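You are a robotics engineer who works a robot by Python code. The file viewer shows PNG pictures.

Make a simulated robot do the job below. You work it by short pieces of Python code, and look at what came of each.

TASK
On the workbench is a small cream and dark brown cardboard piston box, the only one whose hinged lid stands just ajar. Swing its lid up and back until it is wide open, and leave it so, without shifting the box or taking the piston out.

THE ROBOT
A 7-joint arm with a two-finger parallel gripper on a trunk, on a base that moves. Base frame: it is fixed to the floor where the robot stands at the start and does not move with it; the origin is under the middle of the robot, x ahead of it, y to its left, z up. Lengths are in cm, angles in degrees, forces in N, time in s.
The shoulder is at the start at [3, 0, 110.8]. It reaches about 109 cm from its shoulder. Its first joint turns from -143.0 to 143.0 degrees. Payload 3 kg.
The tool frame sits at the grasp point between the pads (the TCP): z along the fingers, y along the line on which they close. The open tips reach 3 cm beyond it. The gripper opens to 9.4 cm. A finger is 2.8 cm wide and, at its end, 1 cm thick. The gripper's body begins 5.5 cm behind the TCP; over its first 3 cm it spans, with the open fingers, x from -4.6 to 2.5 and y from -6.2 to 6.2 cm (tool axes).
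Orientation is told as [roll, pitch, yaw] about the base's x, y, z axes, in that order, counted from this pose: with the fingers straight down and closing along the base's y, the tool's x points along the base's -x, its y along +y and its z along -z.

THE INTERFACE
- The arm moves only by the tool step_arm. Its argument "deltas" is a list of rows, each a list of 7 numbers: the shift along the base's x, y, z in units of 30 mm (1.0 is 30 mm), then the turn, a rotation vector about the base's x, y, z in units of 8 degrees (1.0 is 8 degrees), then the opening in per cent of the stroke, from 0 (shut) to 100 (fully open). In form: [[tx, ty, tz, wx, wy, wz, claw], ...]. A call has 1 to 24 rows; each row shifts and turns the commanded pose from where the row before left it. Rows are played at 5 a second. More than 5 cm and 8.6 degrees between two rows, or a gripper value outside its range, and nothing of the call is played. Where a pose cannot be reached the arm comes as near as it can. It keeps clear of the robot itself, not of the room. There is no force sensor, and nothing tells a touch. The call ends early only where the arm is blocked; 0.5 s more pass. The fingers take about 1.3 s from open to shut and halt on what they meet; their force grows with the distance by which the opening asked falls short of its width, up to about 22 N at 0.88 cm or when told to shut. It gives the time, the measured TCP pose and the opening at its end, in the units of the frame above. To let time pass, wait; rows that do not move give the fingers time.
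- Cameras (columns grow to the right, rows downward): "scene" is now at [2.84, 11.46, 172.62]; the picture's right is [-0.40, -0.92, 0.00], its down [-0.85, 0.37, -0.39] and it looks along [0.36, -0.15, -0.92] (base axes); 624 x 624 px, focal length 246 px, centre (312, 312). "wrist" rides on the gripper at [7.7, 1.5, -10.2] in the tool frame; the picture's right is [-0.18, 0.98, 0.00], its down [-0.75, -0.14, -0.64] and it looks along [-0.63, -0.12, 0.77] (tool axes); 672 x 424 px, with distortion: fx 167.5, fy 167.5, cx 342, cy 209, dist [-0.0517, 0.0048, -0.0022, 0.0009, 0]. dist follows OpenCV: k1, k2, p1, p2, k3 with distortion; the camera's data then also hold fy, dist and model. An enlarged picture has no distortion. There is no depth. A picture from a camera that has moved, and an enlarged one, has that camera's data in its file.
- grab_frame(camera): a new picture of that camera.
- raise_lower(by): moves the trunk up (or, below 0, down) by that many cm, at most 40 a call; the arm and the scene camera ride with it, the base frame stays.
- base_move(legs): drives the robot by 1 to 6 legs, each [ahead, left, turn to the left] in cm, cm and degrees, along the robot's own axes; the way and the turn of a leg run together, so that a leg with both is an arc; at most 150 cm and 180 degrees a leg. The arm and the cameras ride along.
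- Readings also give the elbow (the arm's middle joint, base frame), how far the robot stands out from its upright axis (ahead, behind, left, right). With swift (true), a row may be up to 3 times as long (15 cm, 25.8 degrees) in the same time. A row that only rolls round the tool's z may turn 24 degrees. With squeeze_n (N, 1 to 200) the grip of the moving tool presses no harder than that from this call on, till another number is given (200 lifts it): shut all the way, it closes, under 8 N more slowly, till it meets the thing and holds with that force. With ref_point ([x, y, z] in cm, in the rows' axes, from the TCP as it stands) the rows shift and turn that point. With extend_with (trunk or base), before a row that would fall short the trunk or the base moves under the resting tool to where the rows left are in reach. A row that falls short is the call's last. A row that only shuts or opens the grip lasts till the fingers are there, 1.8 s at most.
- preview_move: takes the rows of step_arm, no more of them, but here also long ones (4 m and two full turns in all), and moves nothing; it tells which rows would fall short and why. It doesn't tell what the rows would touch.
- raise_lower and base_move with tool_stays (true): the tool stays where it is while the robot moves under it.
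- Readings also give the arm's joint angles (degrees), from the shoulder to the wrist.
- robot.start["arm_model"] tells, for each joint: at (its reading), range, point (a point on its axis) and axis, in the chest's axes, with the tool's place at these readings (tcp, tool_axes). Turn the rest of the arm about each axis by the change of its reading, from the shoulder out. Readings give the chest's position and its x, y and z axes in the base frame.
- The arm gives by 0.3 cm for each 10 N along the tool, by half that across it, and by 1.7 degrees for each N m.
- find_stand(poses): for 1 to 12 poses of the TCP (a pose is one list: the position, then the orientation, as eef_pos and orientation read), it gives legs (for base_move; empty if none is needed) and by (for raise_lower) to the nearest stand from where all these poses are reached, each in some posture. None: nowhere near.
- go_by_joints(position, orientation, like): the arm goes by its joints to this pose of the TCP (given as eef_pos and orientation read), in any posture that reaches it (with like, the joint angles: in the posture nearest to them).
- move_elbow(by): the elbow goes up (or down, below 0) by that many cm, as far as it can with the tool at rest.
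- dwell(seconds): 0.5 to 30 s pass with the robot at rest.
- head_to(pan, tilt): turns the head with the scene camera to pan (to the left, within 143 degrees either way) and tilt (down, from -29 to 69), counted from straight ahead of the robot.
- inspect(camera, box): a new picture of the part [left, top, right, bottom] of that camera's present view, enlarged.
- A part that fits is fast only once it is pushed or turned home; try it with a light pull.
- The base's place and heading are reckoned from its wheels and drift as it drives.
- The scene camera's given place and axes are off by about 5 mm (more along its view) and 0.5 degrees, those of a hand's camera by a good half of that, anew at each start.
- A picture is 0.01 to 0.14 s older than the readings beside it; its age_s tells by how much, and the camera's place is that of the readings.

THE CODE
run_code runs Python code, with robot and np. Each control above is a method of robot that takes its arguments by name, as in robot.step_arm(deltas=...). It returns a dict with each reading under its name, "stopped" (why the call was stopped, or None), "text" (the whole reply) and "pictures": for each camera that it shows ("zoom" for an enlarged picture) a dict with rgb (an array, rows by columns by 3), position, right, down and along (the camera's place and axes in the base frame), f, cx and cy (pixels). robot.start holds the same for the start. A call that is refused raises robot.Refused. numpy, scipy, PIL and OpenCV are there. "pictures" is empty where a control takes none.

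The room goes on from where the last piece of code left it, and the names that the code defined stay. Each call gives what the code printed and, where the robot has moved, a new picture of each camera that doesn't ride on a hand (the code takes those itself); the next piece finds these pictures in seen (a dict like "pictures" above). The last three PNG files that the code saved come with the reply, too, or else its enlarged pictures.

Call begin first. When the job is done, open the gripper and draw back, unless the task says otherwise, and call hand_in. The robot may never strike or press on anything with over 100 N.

Request:
begin()

```text
The code runs in /workdir/runs/start0.
time: 0.0
eef_pos: [51.41, -24.23, 115.05]
orientation: [0.1, 0.0, 0.1]
gripper_width: 9.41
joint angles: [14.2, 12.0, 11.7, 19.9, -21.0, 21.1, -18.8]
elbow: [33.61, -18.32, 151.99]
trunk travel left (down, up): [-20.0, 19.0]
robot x, y, heading: [-0.04, -0.05, 0.1]
stands out: [57.9, 29.3, 26.1, 30.5]
chest position: [0.28, -0.0, 119.29]
chest axes: [[1.0, 0.0, -0.0022], [0.0, 1.0, 0.001], [0.0022, -0.001, 1.0]]
head pan, tilt: [-23.4, 67.1]
at 0 s; pictures: scene
```

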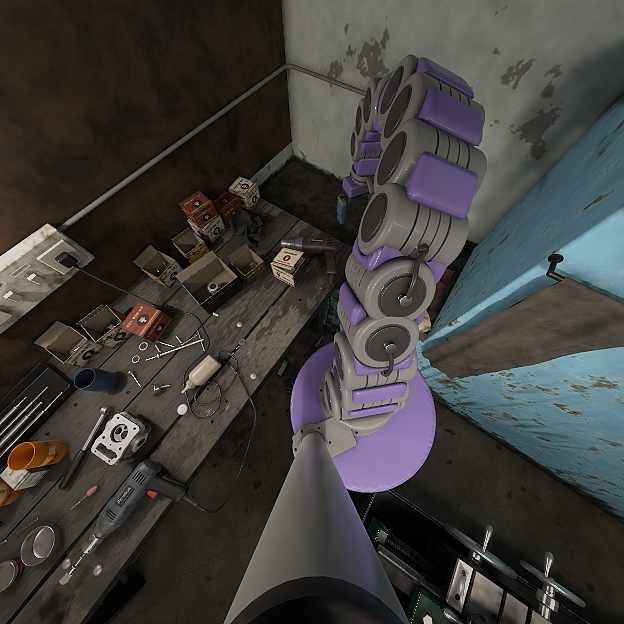

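```python
from PIL import Image
import json
print({k:v for k,v in robot.start.items() if k not in('pictures','text')})
r=robot.inspect(camera='scene',box=[130,160,350,380])
Image.fromarray(r['pictures']['zoom']['rgb']).save('a.png')
r=robot.inspect(camera='scene',box=[250,225,330,305])
Image.fromarray(r['pictures']['zoom']['rgb']).save('b.png')
print({k:v for k,v in r['pictures']['zoom'].items() if k!='rgb'})
r=robot.grab_frame(camera='wrist')
Image.fromarray(r['pictures']['wrist']['rgb']).save('c.png')
print({k:v for k,v in r['pictures']['wrist'].items() if k!='rgb'})
```

```text
{'stopped': None, 'time': 0.0, 'eef_pos': [51.41, -24.23, 115.05], 'orientation': [0.1, 0.0, 0.1], 'gripper_width': 9.41, 'joint angles': [14.2, 12.0, 11.7, 19.9, -21.0, 21.1, -18.8], 'elbow': [33.61, -18.32, 151.99], 'trunk travel left (down, up)': [-20.0, 19.0], 'robot x, y, heading': [-0.04, -0.05, 0.1], 'stands out': [57.9, 29.3, 26.1, 30.5], 'chest position': [0.28, -0.0, 119.29], 'chest axes': [[1.0, 0.0, -0.0022], [0.0, 1.0, 0.001], [0.0022, -0.001, 1.0]], 'head pan, tilt': [-23.4, 67.1], 'arm_model': {'at': [14.24, 12.03, 11.69, 19.91, -20.97, 21.15, -18.82], 'range': [[-141.0, 141.0], [-24.0, 37.0], [-36.0, 36.0], [-17.0, 37.0], [-164.0, 164.0], [-39.0, 39.0], [-172.0, 172.0]], 'point': [[2.75, 0.11, -8.41], [6.77, -0.9, 13.0], [14.11, -4.18, 23.92], [33.28, -18.01, 32.82], [39.07, -19.98, 29.8], [50.94, -24.03, 15.72], [50.97, -24.04, 9.72]], 'axis': [[0.0022, -0.001, -1.0], [0.738, 2.9078, -0.0013], [1.5694, -0.3988, -1.1739], [1.8064, 3.33, 1.2836], [0.8482, -0.2891, -0.4437], [0.968, 2.8395, 0.0005], [0.0036, -0.0011, -1.0]], 'slides': [False, False, False, False, False, False, False], 'tcp': [51.02, -24.05, -3.78], 'tool_axes': [[-1.0, 0.0001, -0.0036], [0.0001, 1.0, -0.0011], [0.0036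, -0.0011, -1.0]]}}
{'position': array([  2.84,  11.46, 172.62]), 'right': array([-0.3967, -0.918 ,  0.    ]), 'down': array([-0.8462,  0.3657, -0.3876]), 'along': array([ 0.3558, -0.1537, -0.9218]), 'f': 1920.7, 'cx': 483.6, 'cy': 678.6, 'age_s': 0.015}
{'position': array([ 43.77, -22.73, 125.21]), 'right': array([0.1836, 0.983 , 0.0017]), 'down': array([ 0.7543, -0.142 ,  0.6409]), 'along': array([ 0.6303, -0.1164, -0.7676]), 'f': 167.5, 'cx': 342.0, 'cy': 209.0, 'fy': 167.5, 'dist': array([-0.0517,  0.0048, -0.0022,  0.0009,  0.    ]), 'model': 'radial', 'age_s': 0.024}
at 0 s; pictures: a.png, b.png, c.png
```

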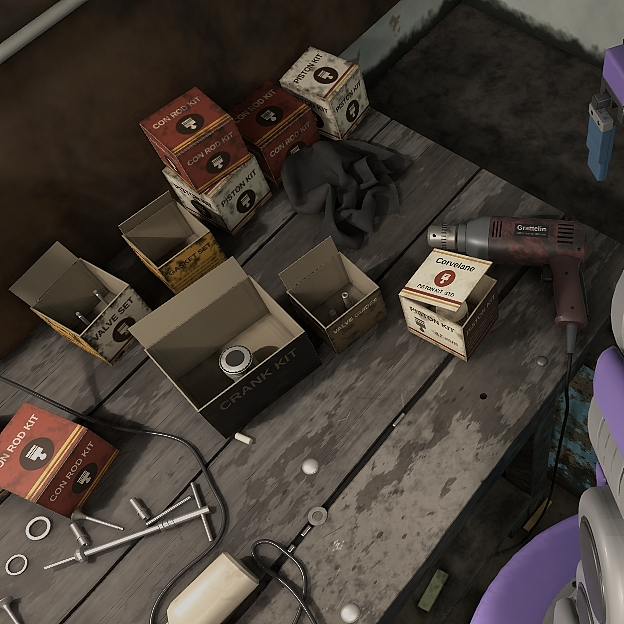

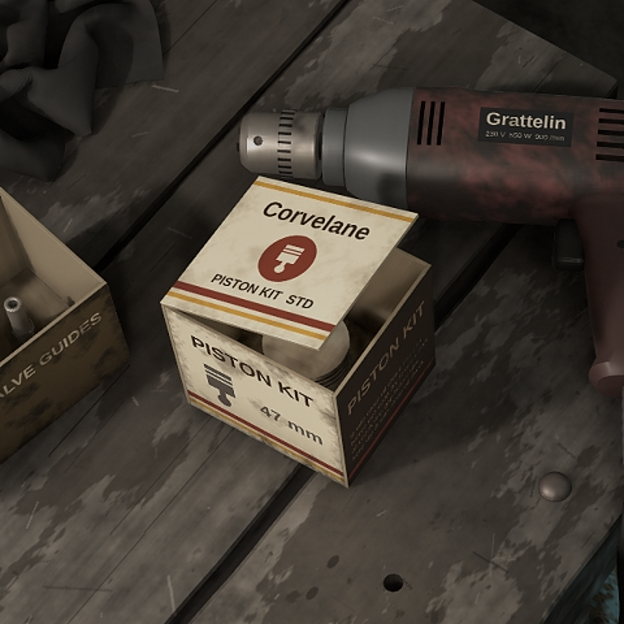

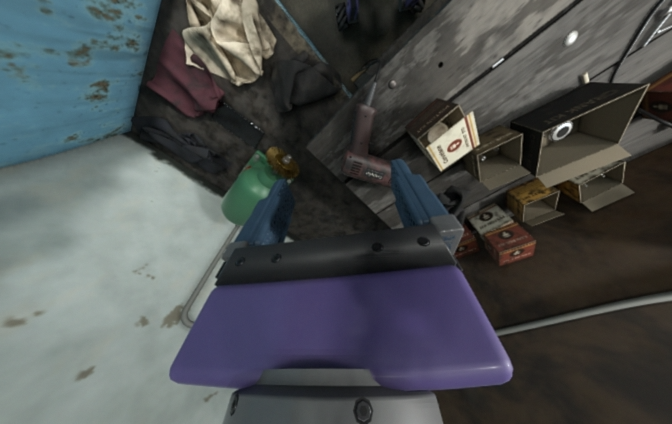

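```python
def meta(p): return {k:v for k,v in p.items() if k!='rgb'}
S1=robot.inspect(camera='scene',box=[262,238,314,290])['pictures']['zoom']
Image.fromarray(S1['rgb']).save('a.png'); print(meta(S1),S1['rgb'].shape)
W1=robot.inspect(camera='wrist',box=[390,85,500,185])['pictures']['zoom']
Image.fromarray(W1['rgb']).save('b.png'); print(meta(W1),W1['rgb'].shape)
```

```text
{'position': array([  2.84,  11.46, 172.62]), 'right': array([-0.3967, -0.918 ,  0.    ]), 'down': array([-0.8462,  0.3657, -0.3876]), 'along': array([ 0.3558, -0.1537, -0.9218]), 'f': 2954.9, 'cx': 600.0, 'cy': 888.0, 'age_s': 0.015} (624, 624, 3)
{'position': array([ 43.77, -22.73, 125.21]), 'right': array([0.1836, 0.983 , 0.0017]), 'down': array([ 0.7543, -0.142 ,  0.6409]), 'along': array([ 0.6303, -0.1164, -0.7676]), 'f': 655.0, 'cx': -88.7, 'cy': 516.5, 'age_s': 0.024} (422, 672, 3)
at 0 s; pictures: a.png, b.png
```

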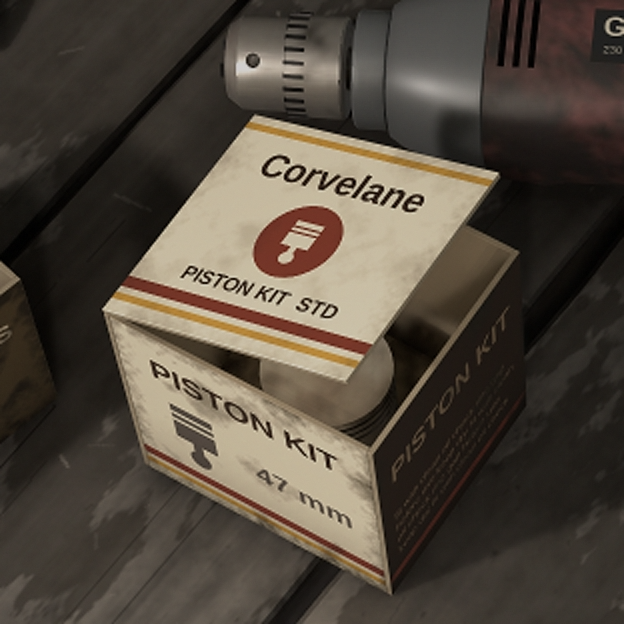

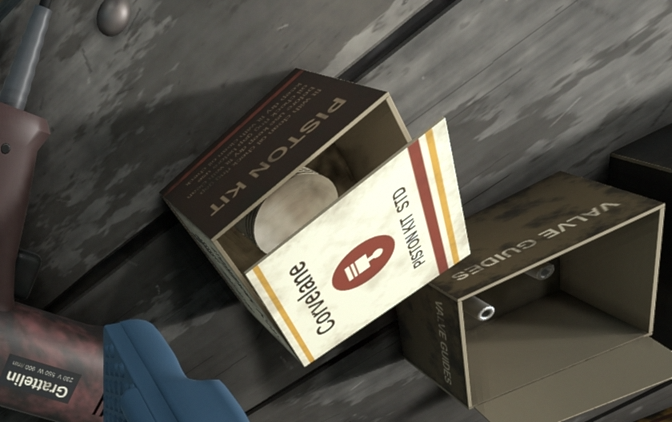

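```python
def ray(p,uv):
    d=p['along']+p['right']*(uv[0]-p['cx'])/p['f']+p['down']*(uv[1]-p['cy'])/p['f']
    return np.array(p['position'],float),d/np.linalg.norm(d)
def tri(*rs):
    A=np.zeros((3,3));b=np.zeros(3)
    for o,d in rs:
        M=np.eye(3)-np.outer(d,d);A+=M;b+=M@o
    x=np.linalg.solve(A,b)
    return x,[round(float(np.linalg.norm((np.eye(3)-np.outer(d,d))@(x-o))),2) for o,d in rs]
def proj(p,x):
    v=np.array(x)-p['position'];z=v@p['along']
    return np.array([p['cx']+p['f']*(v@p['right'])/z,p['cy']+p['f']*(v@p['down'])/z])
s=dict(A=(104,310),B=(255,115),C=(347,382),D=(499,173),E=(372,449),F=(518,252),G=(391,595),H=(526,403))
w=dict(A=(470,254),B=(305,366),C=(445,118),D=(245,273),E=(388,93),F=(213,239),G=(297,69),H=(162,194))
P={}
for k in s:
    P[k],e=tri(ray(S1,s[k]),ray(W1,w[k]));print(k,P[k].round(2),e)
for a,b in ['AB','CD','EF','AC','BD','AE','BF','EG','FH','CE','DF']: print(a,b,np.linalg.norm(P[a]-P[b]).round(2),(P[b]-P[a]).round(2))
```

```text
A [60.67  4.47 89.46] [0.03, 0.03]
B [65.93 -2.94 89.56] [0.03, 0.03]
C [52.64 -1.33 93.06] [0.06, 0.06]
D [57.93 -8.78 93.15] [0.01, 0.01]
E [52.16 -1.76 89.38] [0.01, 0.01]
F [57.37 -9.07 89.4 ] [0.03, 0.03]
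G [52.12 -1.65 79.72] [0.09, 0.09]
H [57.37 -9.06 80.1 ] [0.12, 0.12]
A B 9.09 [ 5.26 -7.41  0.1 ]
C D 9.13 [ 5.29 -7.44  0.09]
E F 8.98 [ 5.21 -7.31  0.02]
A C 10.55 [-8.03 -5.8   3.6 ]
B D 10.54 [-8.   -5.84  3.59]
A E 10.55 [-8.51 -6.23 -0.08]
B F 10.54 [-8.56 -6.14 -0.16]
E G 9.66 [-0.04  0.1  -9.66]
F H 9.3 [ 0.    0.01 -9.3 ]
C E 3.74 [-0.48 -0.43 -3.69]
D F 3.8 [-0.56 -0.3  -3.75]
at 0 s; pictures: none, as the robot has not moved
```

```python
from scipy.spatial.transform import Rotation as Rot
R0=np.diag([-1.,1,-1])
def o2R(o): return Rot.from_euler('xyz',o,degrees=True).as_matrix()@R0
def R2o(R): return Rot.from_matrix(R@R0).as_euler('xyz',degrees=True)
Hm=(P['A']+P['B'])/2
u=(P['E']+P['F'])/2-Hm;u[2]=0;u/=np.linalg.norm(u)
Z=np.array([0,0,1.]);h=np.cross(Z,u)
print(Hm,u,h)
def loc(x): v=np.array(x)-Hm;return np.array([v@u,v@h,v[2]]).round(2)
def glob(a,b,c): return Hm+a*u+b*h+c*Z
def Rt(phi,roll=0,dyaw=0):
    yaw=np.degrees(np.arctan2(-u[1],-u[0]))+dyaw
    return o2R([0,-(90-phi),yaw])@Rot.from_euler('z',roll,degrees=True).as_matrix()
def rows_to(p0,Ra,p1,Rb,g,step=3.0,ang=7.5,n=None):
    d=np.array(p1)-p0;rv=Rot.from_matrix(Rb@Ra.T).as_rotvec(degrees=True)
    if n is None:n=max(1,int(np.ceil(max(np.linalg.norm(d)/step,np.linalg.norm(rv)/ang))))
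    return [list(map(float,d/n/3))+list(map(float,rv/n/8))+[g] for _ in range(n)]
st=robot.start
# piston top
print('piston',loc(tri(ray(S1,(326,368)),ray(W1,(296,212)))[0]))
S2=robot.inspect(camera='scene',box=[215,200,345,330])['pictures']['zoom'];Image.fromarray(S2['rgb']).save('a.png')
W2=robot.inspect(camera='wrist',box=[330,60,560,240])['pictures']['zoom'];Image.fromarray(W2['rgb']).save('b.png')
for roll in (0,90,-90,180):
    R=Rt(30,roll);p=glob(19,0,8)
    rows=rows_to(np.array(st['eef_pos']),o2R(st['orientation']),p,R,0,n=12)
    print(roll,p,R2o(R).round(1),robot.preview_move(deltas=rows)['text'])
    poses=[list(map(float,glob(*q)))+list(map(float,R2o(R))) for q in [(19,0,8),(12,0,3),(3,0,10),(-4,0,7)]]
    print(robot.find_stand(poses=poses)['text'])
```

```text
[63.30106109  0.76787071 89.51012834] [-0.80985824 -0.58662564  0.        ] [ 0.58662564 -0.80985824  0.        ]
piston [ 5.45 -0.1  -5.34]
0 [ 47.91375462 -10.37801641  97.51012834] [  0.  -60.   35.9] every row is in reach
legs: []
by: 0.0
90 [ 47.91375462 -10.37801641  97.51012834] [ 60.   -0.  -54.1] every row is in reach
legs: []
by: 0.0
-90 [ 47.91375462 -10.37801641  97.51012834] [-60.   -0.  125.9] every row is in reach
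legs: []
by: 0.0
180 [ 47.91375462 -10.37801641  97.51012834] [   0.    60.  -144.1] every row is in reach
legs: []
by: 0.0
at 0 s; pictures: scene, a.png, b.png
```

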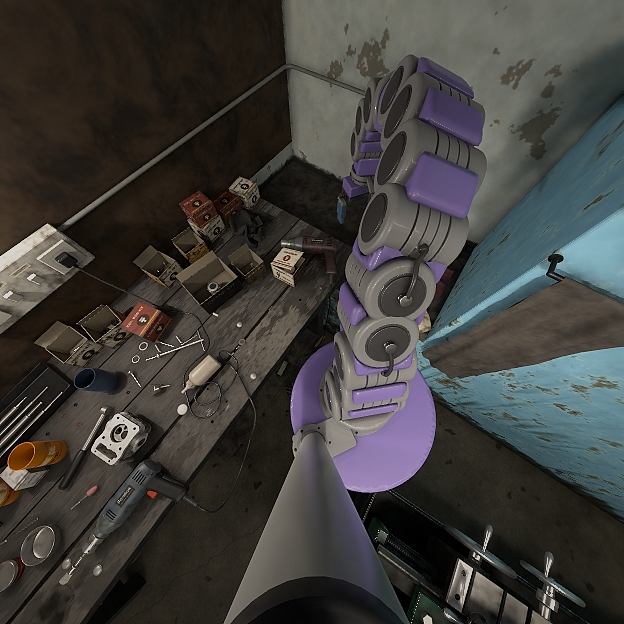

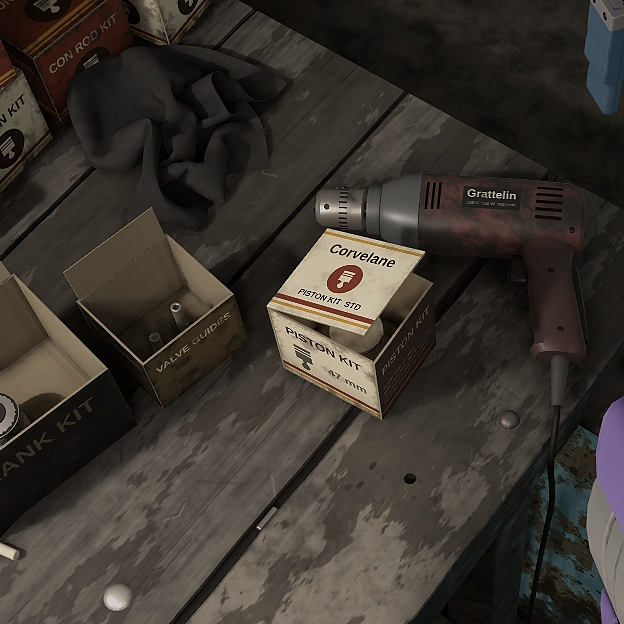

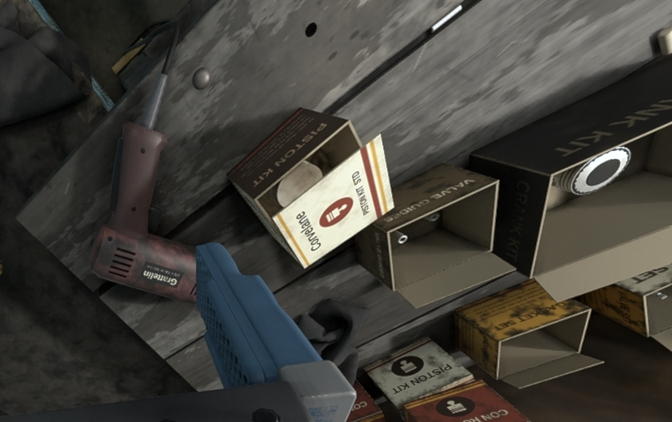

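```python
cur=dict(robot.start)
def show(r): 
    print({k:r[k] for k in ('time','eef_pos','orientation','gripper_width','joint angles','elbow','stopped')},'loc',loc(r['eef_pos']))
def go(p,R,g=0,step=2.5,ang=7,n=None):
    global cur
    rows=rows_to(np.array(cur['eef_pos']),o2R(cur['orientation']),p,R,g,step,ang,n)
    for i in range(0,len(rows),24):
        cur=robot.step_arm(deltas=rows[i:i+24])
        if cur['stopped']:break
    show(cur);return cur
R=Rt(30,-90)
go(glob(23,0,20),R)
if not cur['stopped']: go(glob(21,0,9),R)
print(cur['text'])
W=robot.grab_frame(camera='wrist')['pictures']['wrist'];Image.fromarray(W['rgb']).save('a.png');print(meta(W))
```

```text
{'time': 5.1, 'eef_pos': [44.81, -12.71, 109.66], 'orientation': [-60.1, -0.2, 125.9], 'gripper_width': 0.01, 'joint angles': [50.2, 11.4, -7.8, 35.3, -79.6, -24.0, -83.2], 'elbow': [27.29, -22.36, 144.02], 'stopped': None} loc [22.88  0.07 20.15]
{'time': 6.7, 'eef_pos': [46.07, -11.3, 98.57], 'orientation': [-60.1, -0.2, 125.9], 'gripper_width': 0.01, 'joint angles': [48.1, 18.2, -7.2, 33.8, -69.7, -23.8, -98.1], 'elbow': [31.12, -25.09, 133.1], 'stopped': None} loc [21.03 -0.33  9.06]
time: 6.7
eef_pos: [46.07, -11.3, 98.57]
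orientation: [-60.1, -0.2, 125.9]
gripper_width: 0.01
joint angles: [48.1, 18.2, -7.2, 33.8, -69.7, -23.8, -98.1]
elbow: [31.12, -25.09, 133.1]
joints allow a turn about the tool's z of: [270.0, -100.0]
trunk travel left (down, up): [-20.0, 19.0]
robot x, y, heading: [-0.03, -0.05, 0.1]
stands out: [49.3, 29.3, 26.1, 33.1]
chest position: [0.09, -0.19, 119.16]
chest axes: [[1.0, 0.0, -0.0018], [0.0, 1.0, 0.0015], [0.0018, -0.0015, 1.0]]
head pan, tilt: [-23.4, 67.1]
{'position': array([ 42.83, -23.15, 102.31]), 'right': array([-0.5077, -0.1358, -0.8508]), 'down': array([-0.8346,  0.323 ,  0.4464]), 'along': array([ 0.2142,  0.9366, -0.2772]), 'f': 167.5, 'cx': 342.0, 'cy': 209.0, 'fy': 167.5, 'dist': array([-0.0517,  0.0048, -0.0022,  0.0009,  0.    ]), 'model': 'radial', 'age_s': 0.017}
at 7 s; pictures: scene, a.png
```

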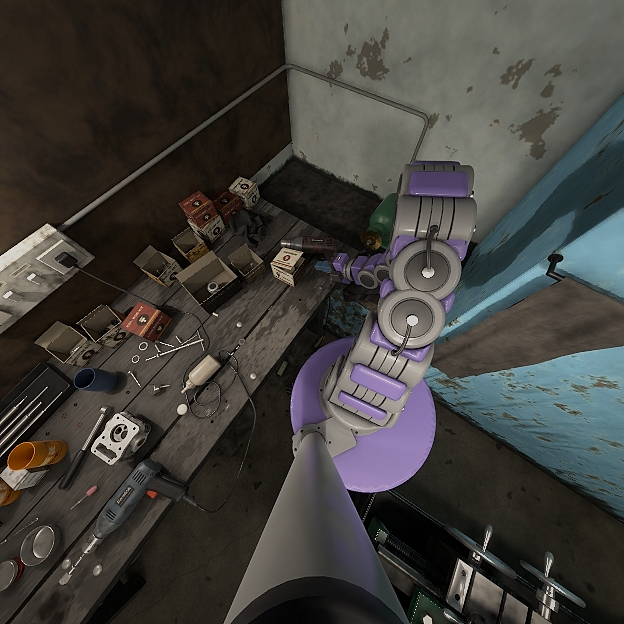

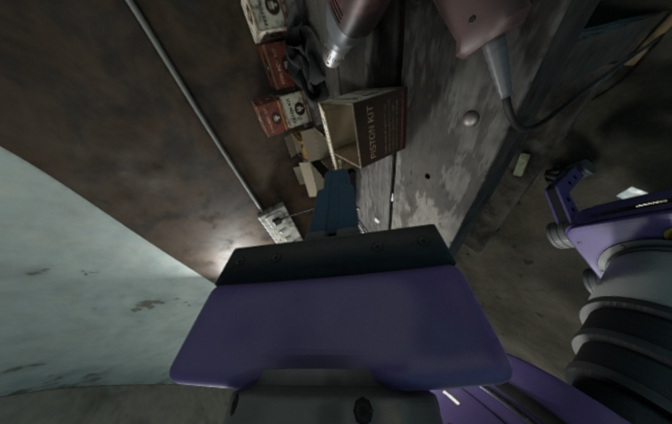

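```python
S3=robot.inspect(camera='scene',box=[266,230,356,320])['pictures']['zoom'];Image.fromarray(S3['rgb']).save('a.png')
W3=robot.inspect(camera='wrist',box=[230,75,480,240])['pictures']['zoom'];Image.fromarray(W3['rgb']).save('b.png')
print(meta(S3),meta(W3))
for k in P: print(k,proj(S3,P[k]).round(0),proj(W3,P[k]).round(0))
Rc=o2R(cur['orientation']);tcp=np.array(cur['eef_pos'])
for d in (0,3): print(d,proj(S3,tcp+d*Rc[:,2]).round(0),proj(W3,tcp+d*Rc[:,2]).round(0))
```

```text
{'position': array([  2.77,  11.37, 172.57]), 'right': array([-3.967e-01, -9.180e-01, -7.000e-04]), 'down': array([-0.846 ,  0.3659, -0.3878]), 'along': array([ 0.3562, -0.1532, -0.9217]), 'f': 1707.3, 'cx': 318.9, 'cy': 568.5, 'age_s': 0.042} {'position': array([ 42.83, -23.15, 102.31]), 'right': array([-0.5077, -0.1358, -0.8508]), 'down': array([-0.8346,  0.323 ,  0.4464]), 'along': array([ 0.2142,  0.9366, -0.2772]), 'f': 405.4, 'cx': 301.8, 'cy': 343.8, 'age_s': 0.017}
A [ 31. 234.] [279. 201.]
B [119. 122.] [248.  71.]
C [171. 275.] [301. 259.]
D [260. 155.] [263.  90.]
E [186. 314.] [355. 239.]
F [270. 200.] [336.  72.]
G [196. 398.] [467. 188.]
H [274. 286.] [475.  28.]
0 [391. 250.] [300. 327.]
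3 [347. 245.] [300. 277.]
at 7 s; pictures: a.png, b.png
```

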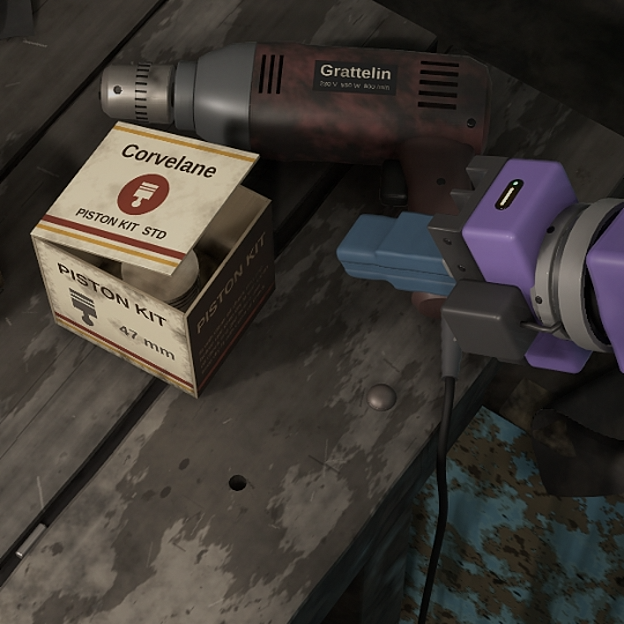

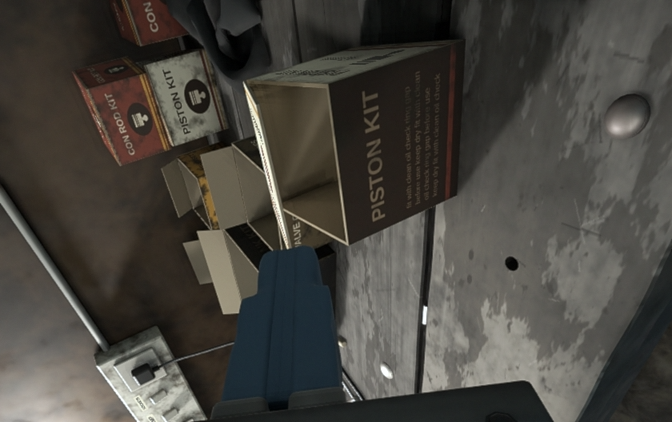

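```python
def tip2tcp(a,c,R,b=0): return glob(a,b,c)-3*R[:,2]
def look(sb=[258,222,338,302],wb=[230,75,480,240]):
    S=robot.inspect(camera='scene',box=sb)['pictures']['zoom'];Image.fromarray(S['rgb']).save('a.png')
    W=robot.inspect(camera='wrist',box=wb)['pictures']['zoom'];Image.fromarray(W['rgb']).save('b.png')
    return S,W
c30,s30=np.cos(np.radians(30)),0.5
go(tip2tcp(10.2+3.5*c30,1.75+3.5*s30,R),R,step=1.5)
go(tip2tcp(10.2+1.2*c30,1.75+1.2*s30,R),R,step=0.6)
print('tip',loc(np.array(cur['eef_pos'])+3*o2R(cur['orientation'])[:,2]))
S4,W4=look()
for k in P: print(k,proj(S4,P[k]).round(0),proj(W4,P[k]).round(0))
```

```text
{'time': 8.2, 'eef_pos': [50.42, -8.67, 94.4], 'orientation': [-59.9, 0.3, 126.1], 'gripper_width': 0.01, 'joint angles': [40.4, 21.5, -4.8, 31.8, -63.6, -22.9, -100.6], 'elbow': [34.97, -23.41, 129.27], 'stopped': None} loc [15.97  0.09  4.89]
{'time': 9.4, 'eef_pos': [52.21, -7.25, 93.36], 'orientation': [-59.9, 0.2, 125.6], 'gripper_width': 0.01, 'joint angles': [36.9, 22.2, -4.0, 31.2, -60.9, -22.7, -100.5], 'elbow': [36.68, -22.16, 127.68], 'stopped': None} loc [ 1.369e+01 -1.000e-02  3.850e+00]
tip [1.109e+01 1.000e-02 2.350e+00]
A [101. 336.] [263. 262.]
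B [199. 211.] [220. 108.]
C [257. 383.] [286. 365.]
D [356. 249.] [224. 156.]
E [274. 427.] [360. 335.]
F [368. 299.] [335. 126.]
G [285. 519.] [505. 259.]
H [372. 394.] [529.  59.]
at 9 s; pictures: scene, a.png, b.png
```

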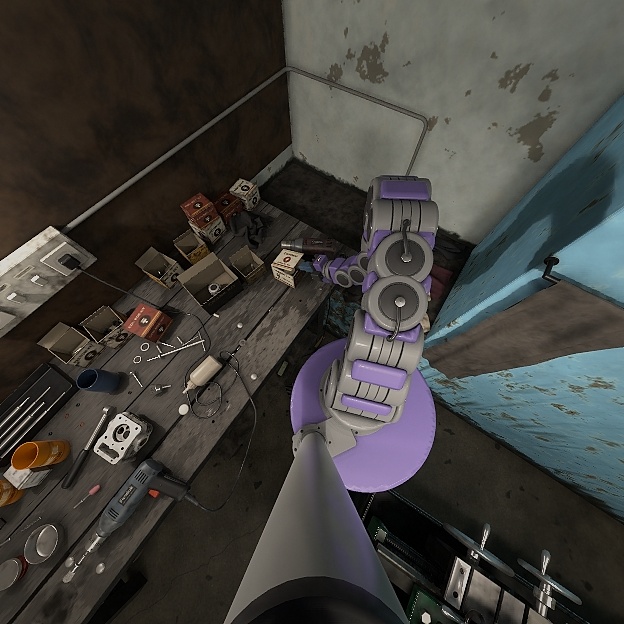

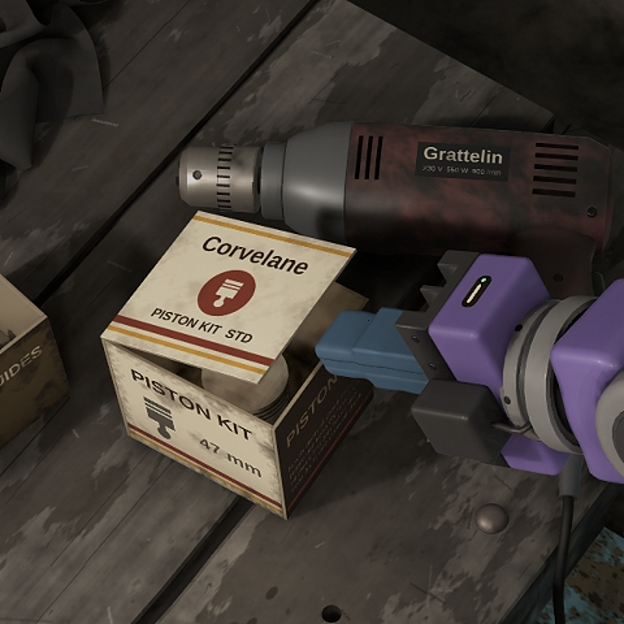

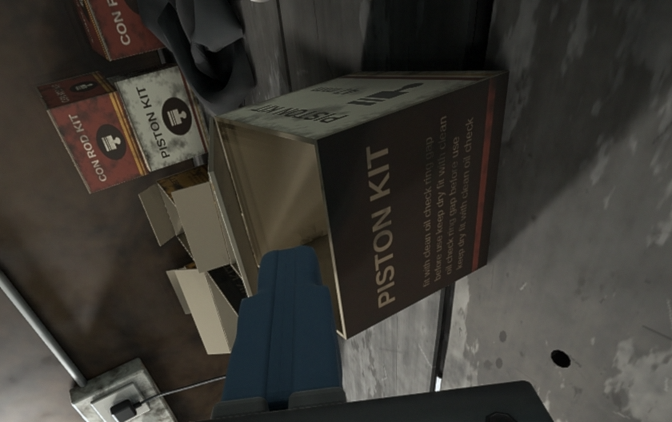

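```python
from scipy.optimize import least_squares
W4z=robot.inspect(camera='wrist',box=[295,110,405,220])['pictures']['zoom'];Image.fromarray(W4z['rgb']).save('b.png')
print(meta(W4z),W4z['rgb'].shape)
w3=dict(B=(244,81),D=(255,101),E=(348,244),F=(329,84),G=(457,194),H=(464,41))
w4=dict(B=(213,118),D=(208,166),E=(345,338),F=(316,139),G=(487,264),H=(508,71))
for k in 'BDEFGH':
    x,e=tri(ray(W1,w[k]),ray(W3,w3[k]),ray(W4,w4[k]));print(k,loc(x),e,loc(P[k]))
Rc=o2R(cur['orientation']);tcp=np.array(cur['eef_pos'])
for q in [(1.2,0,3),(1.2,1,3),(1.2,-1,3),(1.4,0,0),(1.4,0,-3)]: print(q,proj(W4,tcp+Rc@np.array(q)).round(0))
print(Rc.T@(W4['position']-tcp),Rc.T@W4['along'])
```

```text
{'position': array([ 48.97, -19.01,  97.3 ]), 'right': array([-0.5052, -0.1401, -0.8515]), 'down': array([-0.8341,  0.3326,  0.4401]), 'along': array([ 0.2216,  0.9326, -0.2849]), 'f': 631.2, 'cx': 305.3, 'cy': 380.4, 'age_s': 0.027} (422, 672, 3)
B [0.72 4.35 0.79] [0.25, 0.2, 0.06] [0.04 4.54 0.05]
D [10.43  4.51  4.38] [0.13, 0.19, 0.06] [9.95 4.58 3.64]
E [10.87 -4.21  0.72] [0.09, 0.18, 0.25] [10.5  -4.49 -0.14]
F [11.07  4.39  0.83] [0.18, 0.25, 0.1] [10.58  4.49 -0.11]
G [10.96 -4.18 -8.16] [0.1, 0.18, 0.25] [10.48 -4.6  -9.79]
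H [11.08  4.39 -7.86] [0.2, 0.28, 0.17] [10.57  4.48 -9.41]
(1.2, 0, 3) [298. 249.]
(1.2, 1, 3) [326. 244.]
(1.2, -1, 3) [270. 254.]
(1.4, 0, 0) [295. 290.]
(1.4, 0, -3) [294. 358.]
[  7.68969293   1.36893361 -10.16432208] [-0.63028997 -0.11804818  0.7673438 ]
at 9 s; pictures: b.png
```

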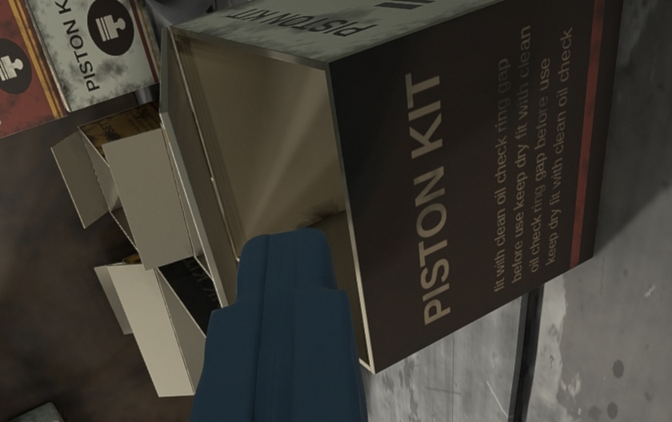

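```python
def adj(p,d):
    M=np.stack([p['right'],p['down'],p['along']],1)
    M2=M@Rot.from_rotvec(d[3:],degrees=True).as_matrix()
    q=dict(p);q['position']=p['position']+M@d[:3];q['right'],q['down'],q['along']=M2.T;return q
def boxpts(b):
    a0,b0,c0,yaw,Wd,L,Hh,th=b
    cy,sy=np.cos(np.radians(yaw)),np.sin(np.radians(yaw))
    uu=cy*u+sy*h;hh=-sy*u+cy*h;o=glob(a0,b0,c0)
    d=np.cos(np.radians(th))*uu+np.sin(np.radians(th))*Z
    return dict(A=o-hh*Wd/2,B=o+hh*Wd/2,C=o-hh*Wd/2+L*d,D=o+hh*Wd/2+L*d,E=o-hh*Wd/2+L*uu-.1*Z,F=o+hh*Wd/2+L*uu-.1*Z,G=o-hh*Wd/2+L*uu-Hh*Z,H=o+hh*Wd/2+L*uu-Hh*Z)
s4=dict(A=(101,336),B=(197,210),C=(257,383),D=(356,249),E=(274,427),F=(369,300),G=(287,519))
obs=[(S1,s,0,3.),(S4,s4,0,2.),(W1,w,1,2.5),(W3,w3,1,2.),(W4,w4,1,2.5)]
def res(x):
    B=boxpts(x[:8]);r=[]
    for p,o,c,sg in obs:
        q=adj(p,x[8+6*c:14+6*c])
        for k in o:r+=list((proj(q,B[k])-o[k])/sg)
    q=adj(W4,x[14:20])
    r.append((proj(q,tcp+Rc@np.array((1.2,0,3)))[0]-289)/2);r.append((proj(q,tcp+Rc@np.array((1.4,0,-3)))[0]-283)/2)
    r+=list(x[8:14]/np.array([.4,.4,.7,.4,.4,.4]))+list(x[14:20]/np.array([.25,.25,.4,.3,.3,.3]))
    return np.array(r)
f=least_squares(res,[0,0,0,0,9,10.5,9.5,20]+[0]*12)
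print(f.x.round(2),np.sqrt(np.mean(f.fun**2)))
B0=boxpts(f.x[:8]);dS=f.x[8:14];dW=f.x[14:20];bx=f.x[:8]
for k in B0:print(k,loc(B0[k]))
```

```text
[-1.400e-01 -3.600e-01  2.900e-01  1.000e-01  9.070e+00  1.057e+01
  9.590e+00  2.032e+01 -8.000e-02 -4.000e-02  1.900e-01  2.000e-02
 -1.100e-01 -2.200e-01  3.200e-01  3.000e-01 -5.100e-01  1.500e-01
 -9.000e-02 -2.400e-01] 0.5873058958752091
A [-0.13 -4.89  0.29]
B [-0.15  4.18  0.29]
C [ 9.78 -4.87  3.97]
D [9.77 4.2  3.97]
E [10.44 -4.87  0.19]
F [10.43  4.2   0.19]
G [10.44 -4.87 -9.3 ]
H [10.43  4.2  -9.3 ]
at 9 s; pictures: none, as the robot has not moved
```

```python
np.set_printoptions(suppress=True)
Hm=(B0['A']+B0['B'])/2
go(tip2tcp(10.2+1.0*c30,1.8+1.0*s30,R),R,step=0.5)
go(tip2tcp(10.2-1.8*c30,1.8-1.8*s30,R),R,step=0.4)
print('tip',loc(np.array(cur['eef_pos'])+3*o2R(cur['orientation'])[:,2]))
S5,W5=look()
for k in B0: print(k,proj(adj(S5,dS),B0[k]).round(0),proj(adj(W5,dW),B0[k]).round(0))
```

```text
{'time': 9.9, 'eef_pos': [52.21, -6.89, 93.55], 'orientation': [-60.1, -0.5, 126.2], 'gripper_width': 0.01, 'joint angles': [36.8, 22.1, -4.1, 31.2, -61.6, -22.7, -99.4], 'elbow': [36.79, -21.65, 128.19], 'stopped': None} loc [13.61  0.05  3.75]
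{'time': 11.7, 'eef_pos': [54.14, -5.4, 92.21], 'orientation': [-59.9, 0.0, 125.6], 'gripper_width': 0.01, 'joint angles': [32.9, 22.9, -3.3, 30.6, -58.3, -22.5, -99.6], 'elbow': [38.57, -20.06, 126.86], 'stopped': None} loc [11.18 -0.02  2.41]
tip [ 8.58 -0.01  0.9 ]
A [101. 336.] [256. 280.]
B [199. 211.] [207. 117.]
C [258. 382.] [275. 403.]
D [356. 249.] [199. 181.]
E [275. 429.] [358. 370.]
F [369. 299.] [327. 142.]
G [287. 519.] [515. 281.]
H [373. 396.] [552.  62.]
at 12 s; pictures: scene, a.png, b.png
```

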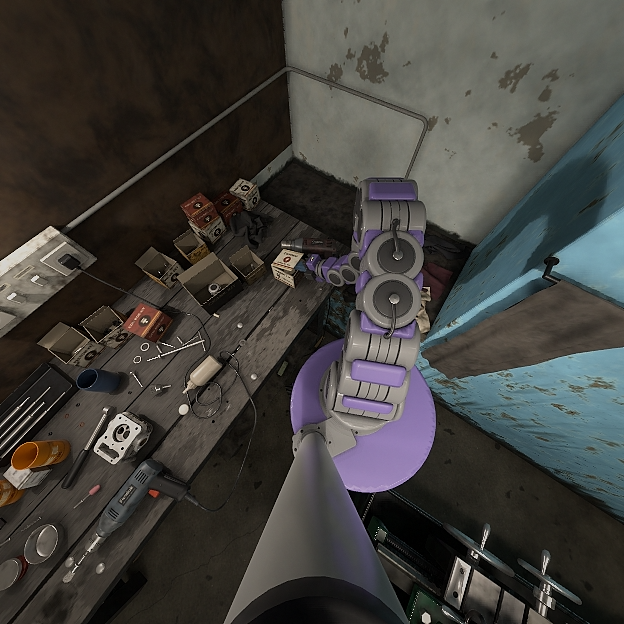

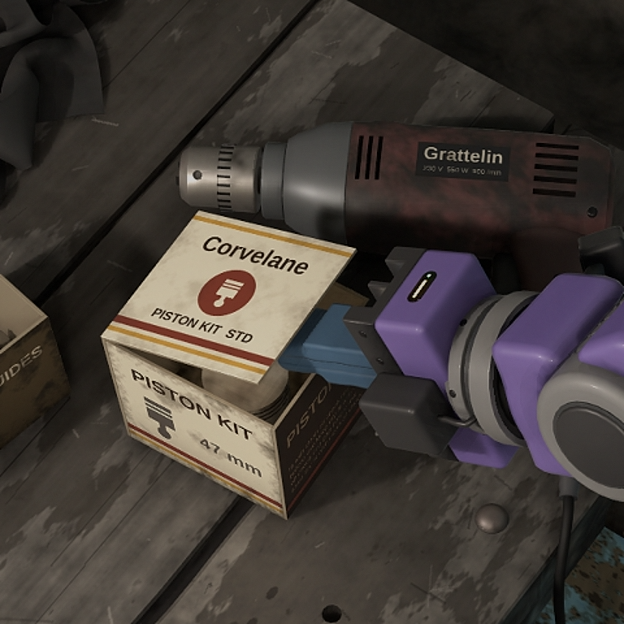

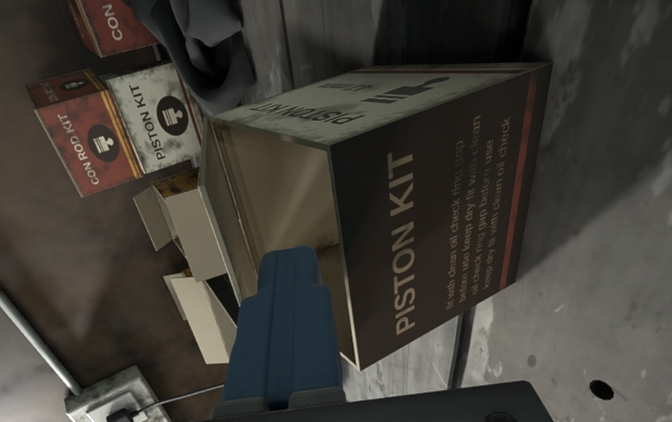

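```python
def corner2tcp(th,r,phi=30):
    t=np.radians(th);f_=np.radians(phi)
    a=r*np.cos(t)+np.sin(f_);c=r*np.sin(t)-np.cos(f_)
    Rr=Rt(phi,-90)
    return tip2tcp(a,c,Rr),Rr
def path(poses,g=0):
    global cur
    p=np.array(cur['eef_pos']);Ra=o2R(cur['orientation']);rows=[]
    for q,Rb in poses:
        rows+=rows_to(p,Ra,q,Rb,g,n=1);p,Ra=q,Rb
    cur=robot.step_arm(deltas=rows);show(cur)
    Rc=o2R(cur['orientation']);t=np.array(cur['eef_pos'])+3*Rc[:,2]
    for sg in (1,-1):
        l=loc(t+sg*Rc[:,1]);print('corner',l,np.hypot(l[0],l[2]).round(2),np.degrees(np.arctan2(l[2],l[0])).round(1))
path([corner2tcp(t,8.3) for t in np.linspace(15,55,17)])
S6,W6=look(wb=[180,75,480,275])
for k in B0: print(k,proj(adj(S6,dS),B0[k]).round(0),proj(adj(W6,dW),B0[k]).round(0))
```

```text
{'time': 15.5, 'eef_pos': [56.61, -3.59, 97.16], 'orientation': [-60.1, 0.4, 126.1], 'gripper_width': 0.01, 'joint angles': [28.1, 20.2, -2.8, 31.1, -57.8, -21.7, -93.7], 'elbow': [39.12, -17.11, 131.61], 'stopped': None} loc [ 8.12 -0.04  7.36]
corner [ 6.01 -0.03  4.99] 7.81 39.7
corner [ 5.02 -0.05  6.73] 8.4 53.3
A [101. 336.] [407. 220.]
B [199. 211.] [391.  78.]
C [258. 382.] [464. 321.]
D [356. 249.] [468. 120.]
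E [275. 429.] [531. 293.]
F [369. 299.] [570.  89.]
G [287. 519.] [647. 221.]
H [374. 396.] [728.  27.]
at 16 s; pictures: scene, a.png, b.png
```

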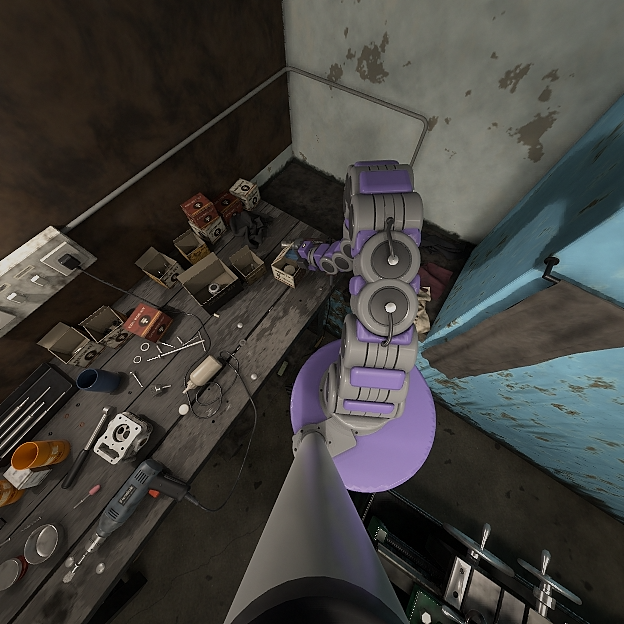

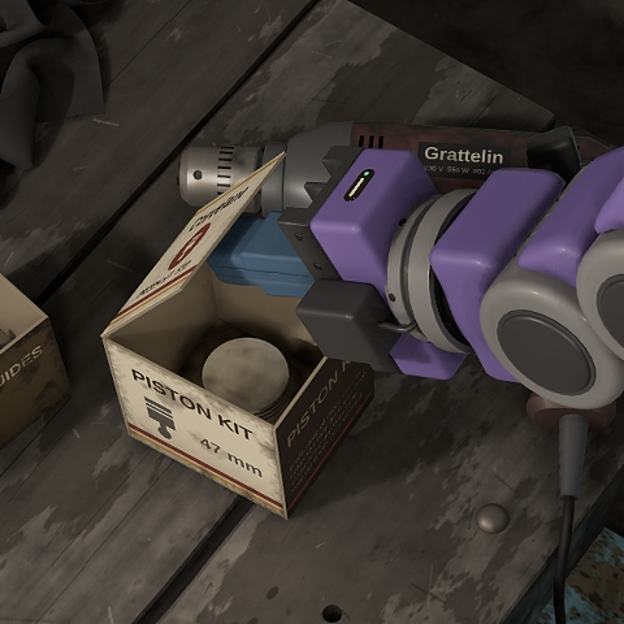

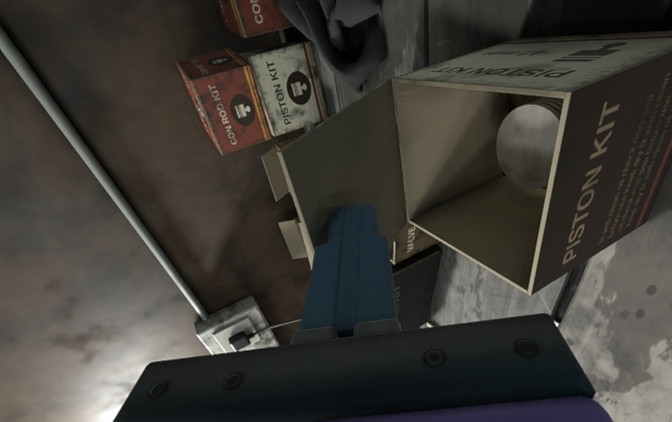

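```python
path([corner2tcp(t,8.3,ph) for t,ph in zip(np.linspace(57,100,18),np.linspace(30,38,18))])
S7,W7=look(wb=[180,75,480,275])
for k in B0: print(k,proj(adj(S7,dS),B0[k]).round(0),proj(adj(W7,dW),B0[k]).round(0))
for th in (95,100,105,110,120,130,140):
    b=bx.copy();b[7]=th
    d=np.cos(np.radians(th))*u+np.sin(np.radians(th))*Z
    print(th,[proj(adj(S7,dS),B0[k]+10.57*d).round(0) for k in 'AB'])
```

```text
{'time': 19.7, 'eef_pos': [62.09, 0.52, 99.2], 'orientation': [-52.0, 0.2, 125.8], 'gripper_width': 0.01, 'joint angles': [16.5, 18.6, -1.0, 29.0, -56.5, -16.0, -80.7], 'elbow': [41.69, -11.01, 136.25], 'stopped': None} loc [ 1.27 -0.15  9.4 ]
corner [-0.48 -0.14  6.76] 6.78 94.1
corner [-1.71 -0.14  8.34] 8.51 101.6
A [102. 336.] [479. 240.]
B [200. 211.] [486.  71.]
C [260. 382.] [638. 371.]
D [357. 249.] [789. 105.]
E [276. 428.] [700. 324.]
F [370. 298.] [877.  59.]
G [288. 518.] [772. 223.]
H [374. 396.] [929.  -8.]
95 [array([ 52., 199.]), array([161.,  66.])]
100 [array([ 36., 193.]), array([145.,  60.])]
105 [array([ 21., 187.]), array([130.,  55.])]
110 [array([  7., 183.]), array([116.,  52.])]
120 [array([-19., 179.]), array([90., 49.])]
130 [array([-39., 180.]), array([69., 52.])]
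140 [array([-55., 185.]), array([52., 59.])]
at 20 s; pictures: scene, a.png, b.png
```

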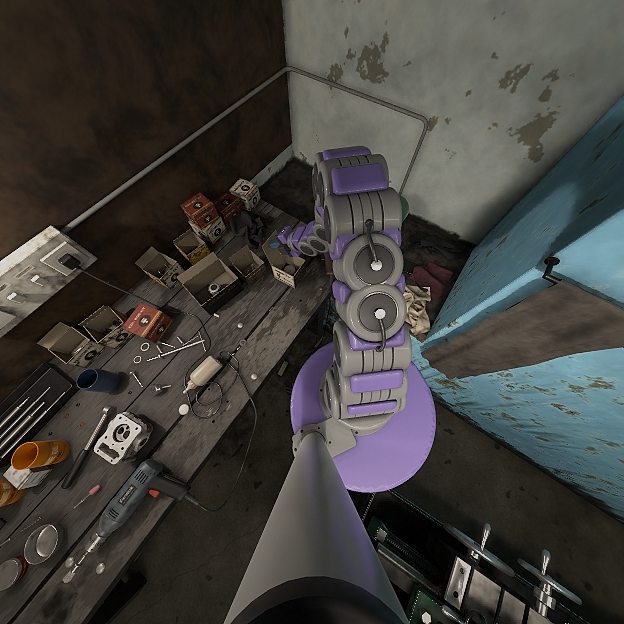

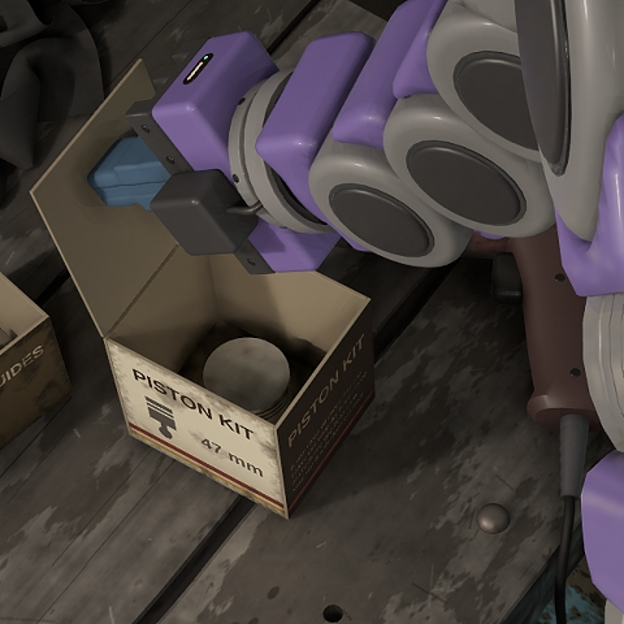

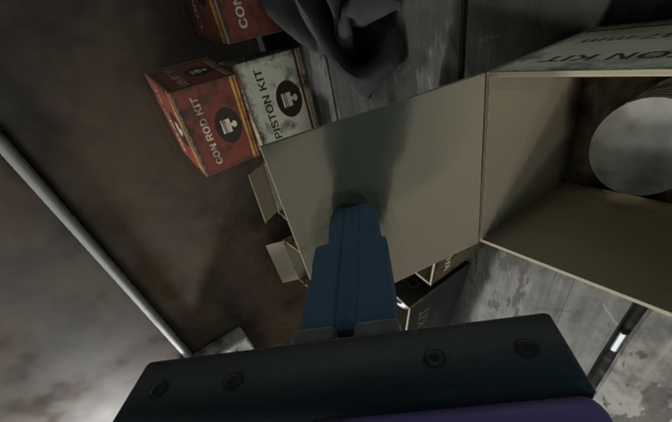

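```python
import cv2
for a,b in [((234,293),(389,217)),((165,236),(392,291)),((151,207),(413,308))]:
    x,e=tri(ray(adj(S2,dS),a),ray(adj(W2,dW),b));print('valve box',loc(x),e)
def gray(p): return cv2.cvtColor(p['rgb'],cv2.COLOR_RGB2GRAY).astype(np.float32)
def match(p0,p1,box,m=14):
    l,t,r,b=box;T=gray(p0)[t:b,l:r];I=gray(p1)[t-m:b+m,l-m:r+m]
    c=cv2.matchTemplate(I,T,cv2.TM_CCOEFF_NORMED);y,x=np.unravel_index(c.argmax(),c.shape)
    def sub(a,b,c_):return 0.5*(a-c_)/(a-2*b+c_)
    try: return np.array([x-m+sub(*c[y,x-1:x+2]),y-m+sub(*c[y-1:y+2,x])])
    except Exception: return np.array([x-m,y-m],float)
def boxshift(S):
    ref=(match(S4,S,(465,495,520,545))+match(S4,S,(16,330,70,420)))/2
    return (match(S4,S,(125,370,270,440))-ref).round(2)
print('shift px',boxshift(S5),boxshift(S6),boxshift(S7))
th0,ph0=100,38
for th1 in (106,112,118):
    ph1=38+(th1-100)*0.6
    path([corner2tcp(t,8.3,ph) for t,ph in zip(np.linspace(th0,th1,5)[1:],np.linspace(ph0,ph1,5)[1:])])
    th0,ph0=th1,ph1
    S8=robot.inspect(camera='scene',box=[258,222,338,302])['pictures']['zoom']
    sh=boxshift(S8);print(th1,'shift px',sh)
    if np.linalg.norm(sh)>1.5:break
S8b,W8=look(sb=[245,215,325,295],wb=[180,75,480,275])
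```

```text
valve box [-3.25 -4.43 -1.9 ] [0.79, 0.79]
valve box [-13.27  -1.81  -2.85] [0.02, 0.02]
valve box [-13.66  -1.82   0.75] [0.09, 0.09]
shift px [ 0.06 -0.23] [0.25 0.21] [ 0.62 -0.01]
{'time': 21.0, 'eef_pos': [62.7, 0.62, 98.99], 'orientation': [-48.4, -0.2, 126.0], 'gripper_width': 0.01, 'joint angles': [15.1, 18.5, -1.1, 28.3, -58.8, -14.3, -76.1], 'elbow': [42.5, -9.86, 136.63], 'stopped': None} loc [0.71 0.12 9.19]
corner [-0.87  0.11  6.45] 6.51 97.7
corner [-2.19  0.11  7.94] 8.24 105.4
106 shift px [0.55 0.03]
{'time': 22.0, 'eef_pos': [63.45, 1.22, 99.02], 'orientation': [-45.1, 0.1, 126.1], 'gripper_width': 0.01, 'joint angles': [13.2, 18.4, -1.3, 27.5, -61.8, -12.5, -70.5], 'elbow': [43.16, -8.28, 137.25], 'stopped': None} loc [-0.25  0.08  9.22]
corner [-1.66  0.08  6.39] 6.6 104.6
corner [-3.08  0.07  7.81] 8.4 111.5
112 shift px [0.23 0.03]
{'time': 23.9, 'eef_pos': [64.19, 1.93, 98.73], 'orientation': [-41.0, 0.0, 125.7], 'gripper_width': 0.01, 'joint angles': [11.1, 18.4, -1.6, 26.5, -66.4, -10.5, -62.5], 'elbow': [43.38, -6.84, 138.01], 'stopped': None} loc [-1.26 -0.06  8.93]
corner [-2.47 -0.06  6.01] 6.5 112.3
corner [-3.98 -0.05  7.32] 8.33 118.5
118 shift px [ 1.33 -0.24]
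at 24 s; pictures: scene, a.png, b.png
```

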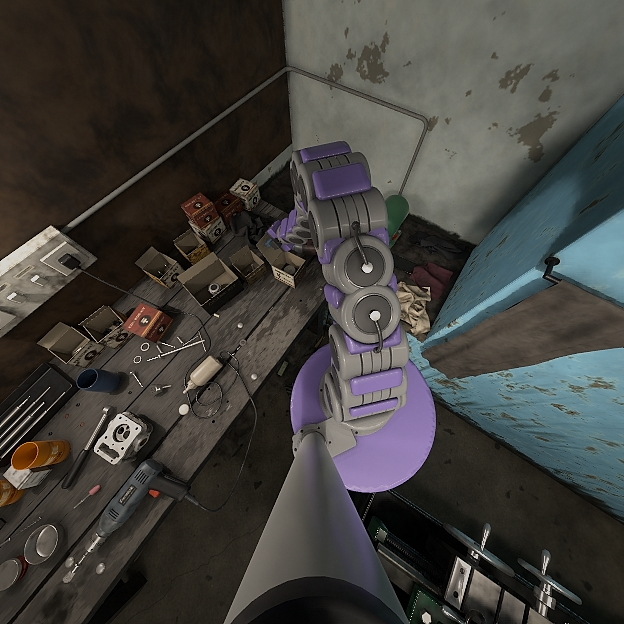

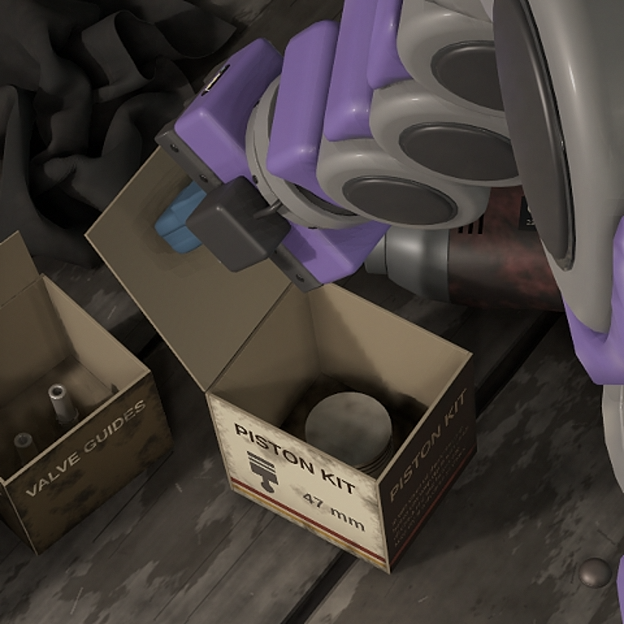

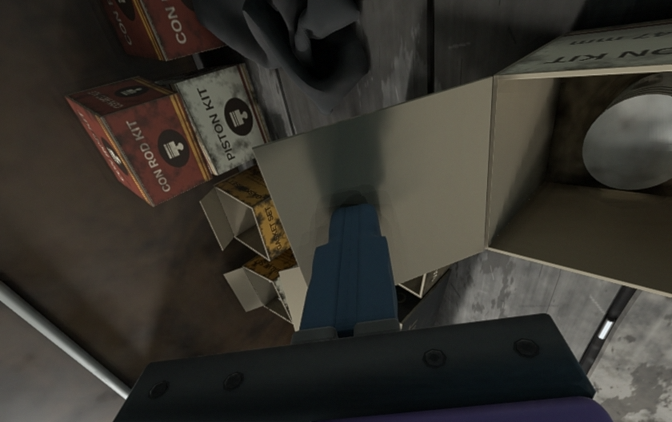

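```python
def refs(S):
    out={}
    for n,b in dict(rivet=(465,495,520,545),valve=(16,330,70,420),hole=(310,585,355,609),crack=(150,540,220,605),face=(125,370,270,440),corner=(255,480,310,530)).items():
        out[n]=match(S4,S,b).round(2).tolist()
    return out
print(refs(S7));print(refs(S8))
def lidang(p,uv,k):
    ths=np.arange(60,200,.25)
    e=[np.linalg.norm(proj(p,B0[k]+10.57*(np.cos(np.radians(t))*u+np.sin(np.radians(t))*Z))-uv) for t in ths]
    return ths[np.argmin(e)],round(min(e),1)
print(lidang(adj(S8b,dS),(85,234),'A'),lidang(adj(W8,dW),(254,147),'B'))
for k in 'ABEFG': print(k,proj(adj(S8b,dS),B0[k]).round(0),proj(adj(W8,dW),B0[k]).round(0))
```

```text
{'rivet': [1.53, -0.21], 'valve': [1.21, -0.08], 'hole': [1.43, -0.07], 'crack': [2.08, -0.86], 'face': [1.99, -0.16], 'corner': [1.78, -0.02]}
{'rivet': [0.58, 0.01], 'valve': [1.65, -0.45], 'hole': [1.97, -0.09], 'crack': [1.75, -0.32], 'face': [2.45, -0.46], 'corner': [2.18, -0.22]}
(np.float64(119.25), np.float64(0.7)) (np.float64(115.75), np.float64(1.8))
A [204. 390.] [482. 248.]
B [302. 266.] [490.  74.]
E [378. 483.] [727. 309.]
F [473. 353.] [916.  42.]
G [390. 573.] [742. 205.]
at 24 s; pictures: none, as the robot has not moved
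```

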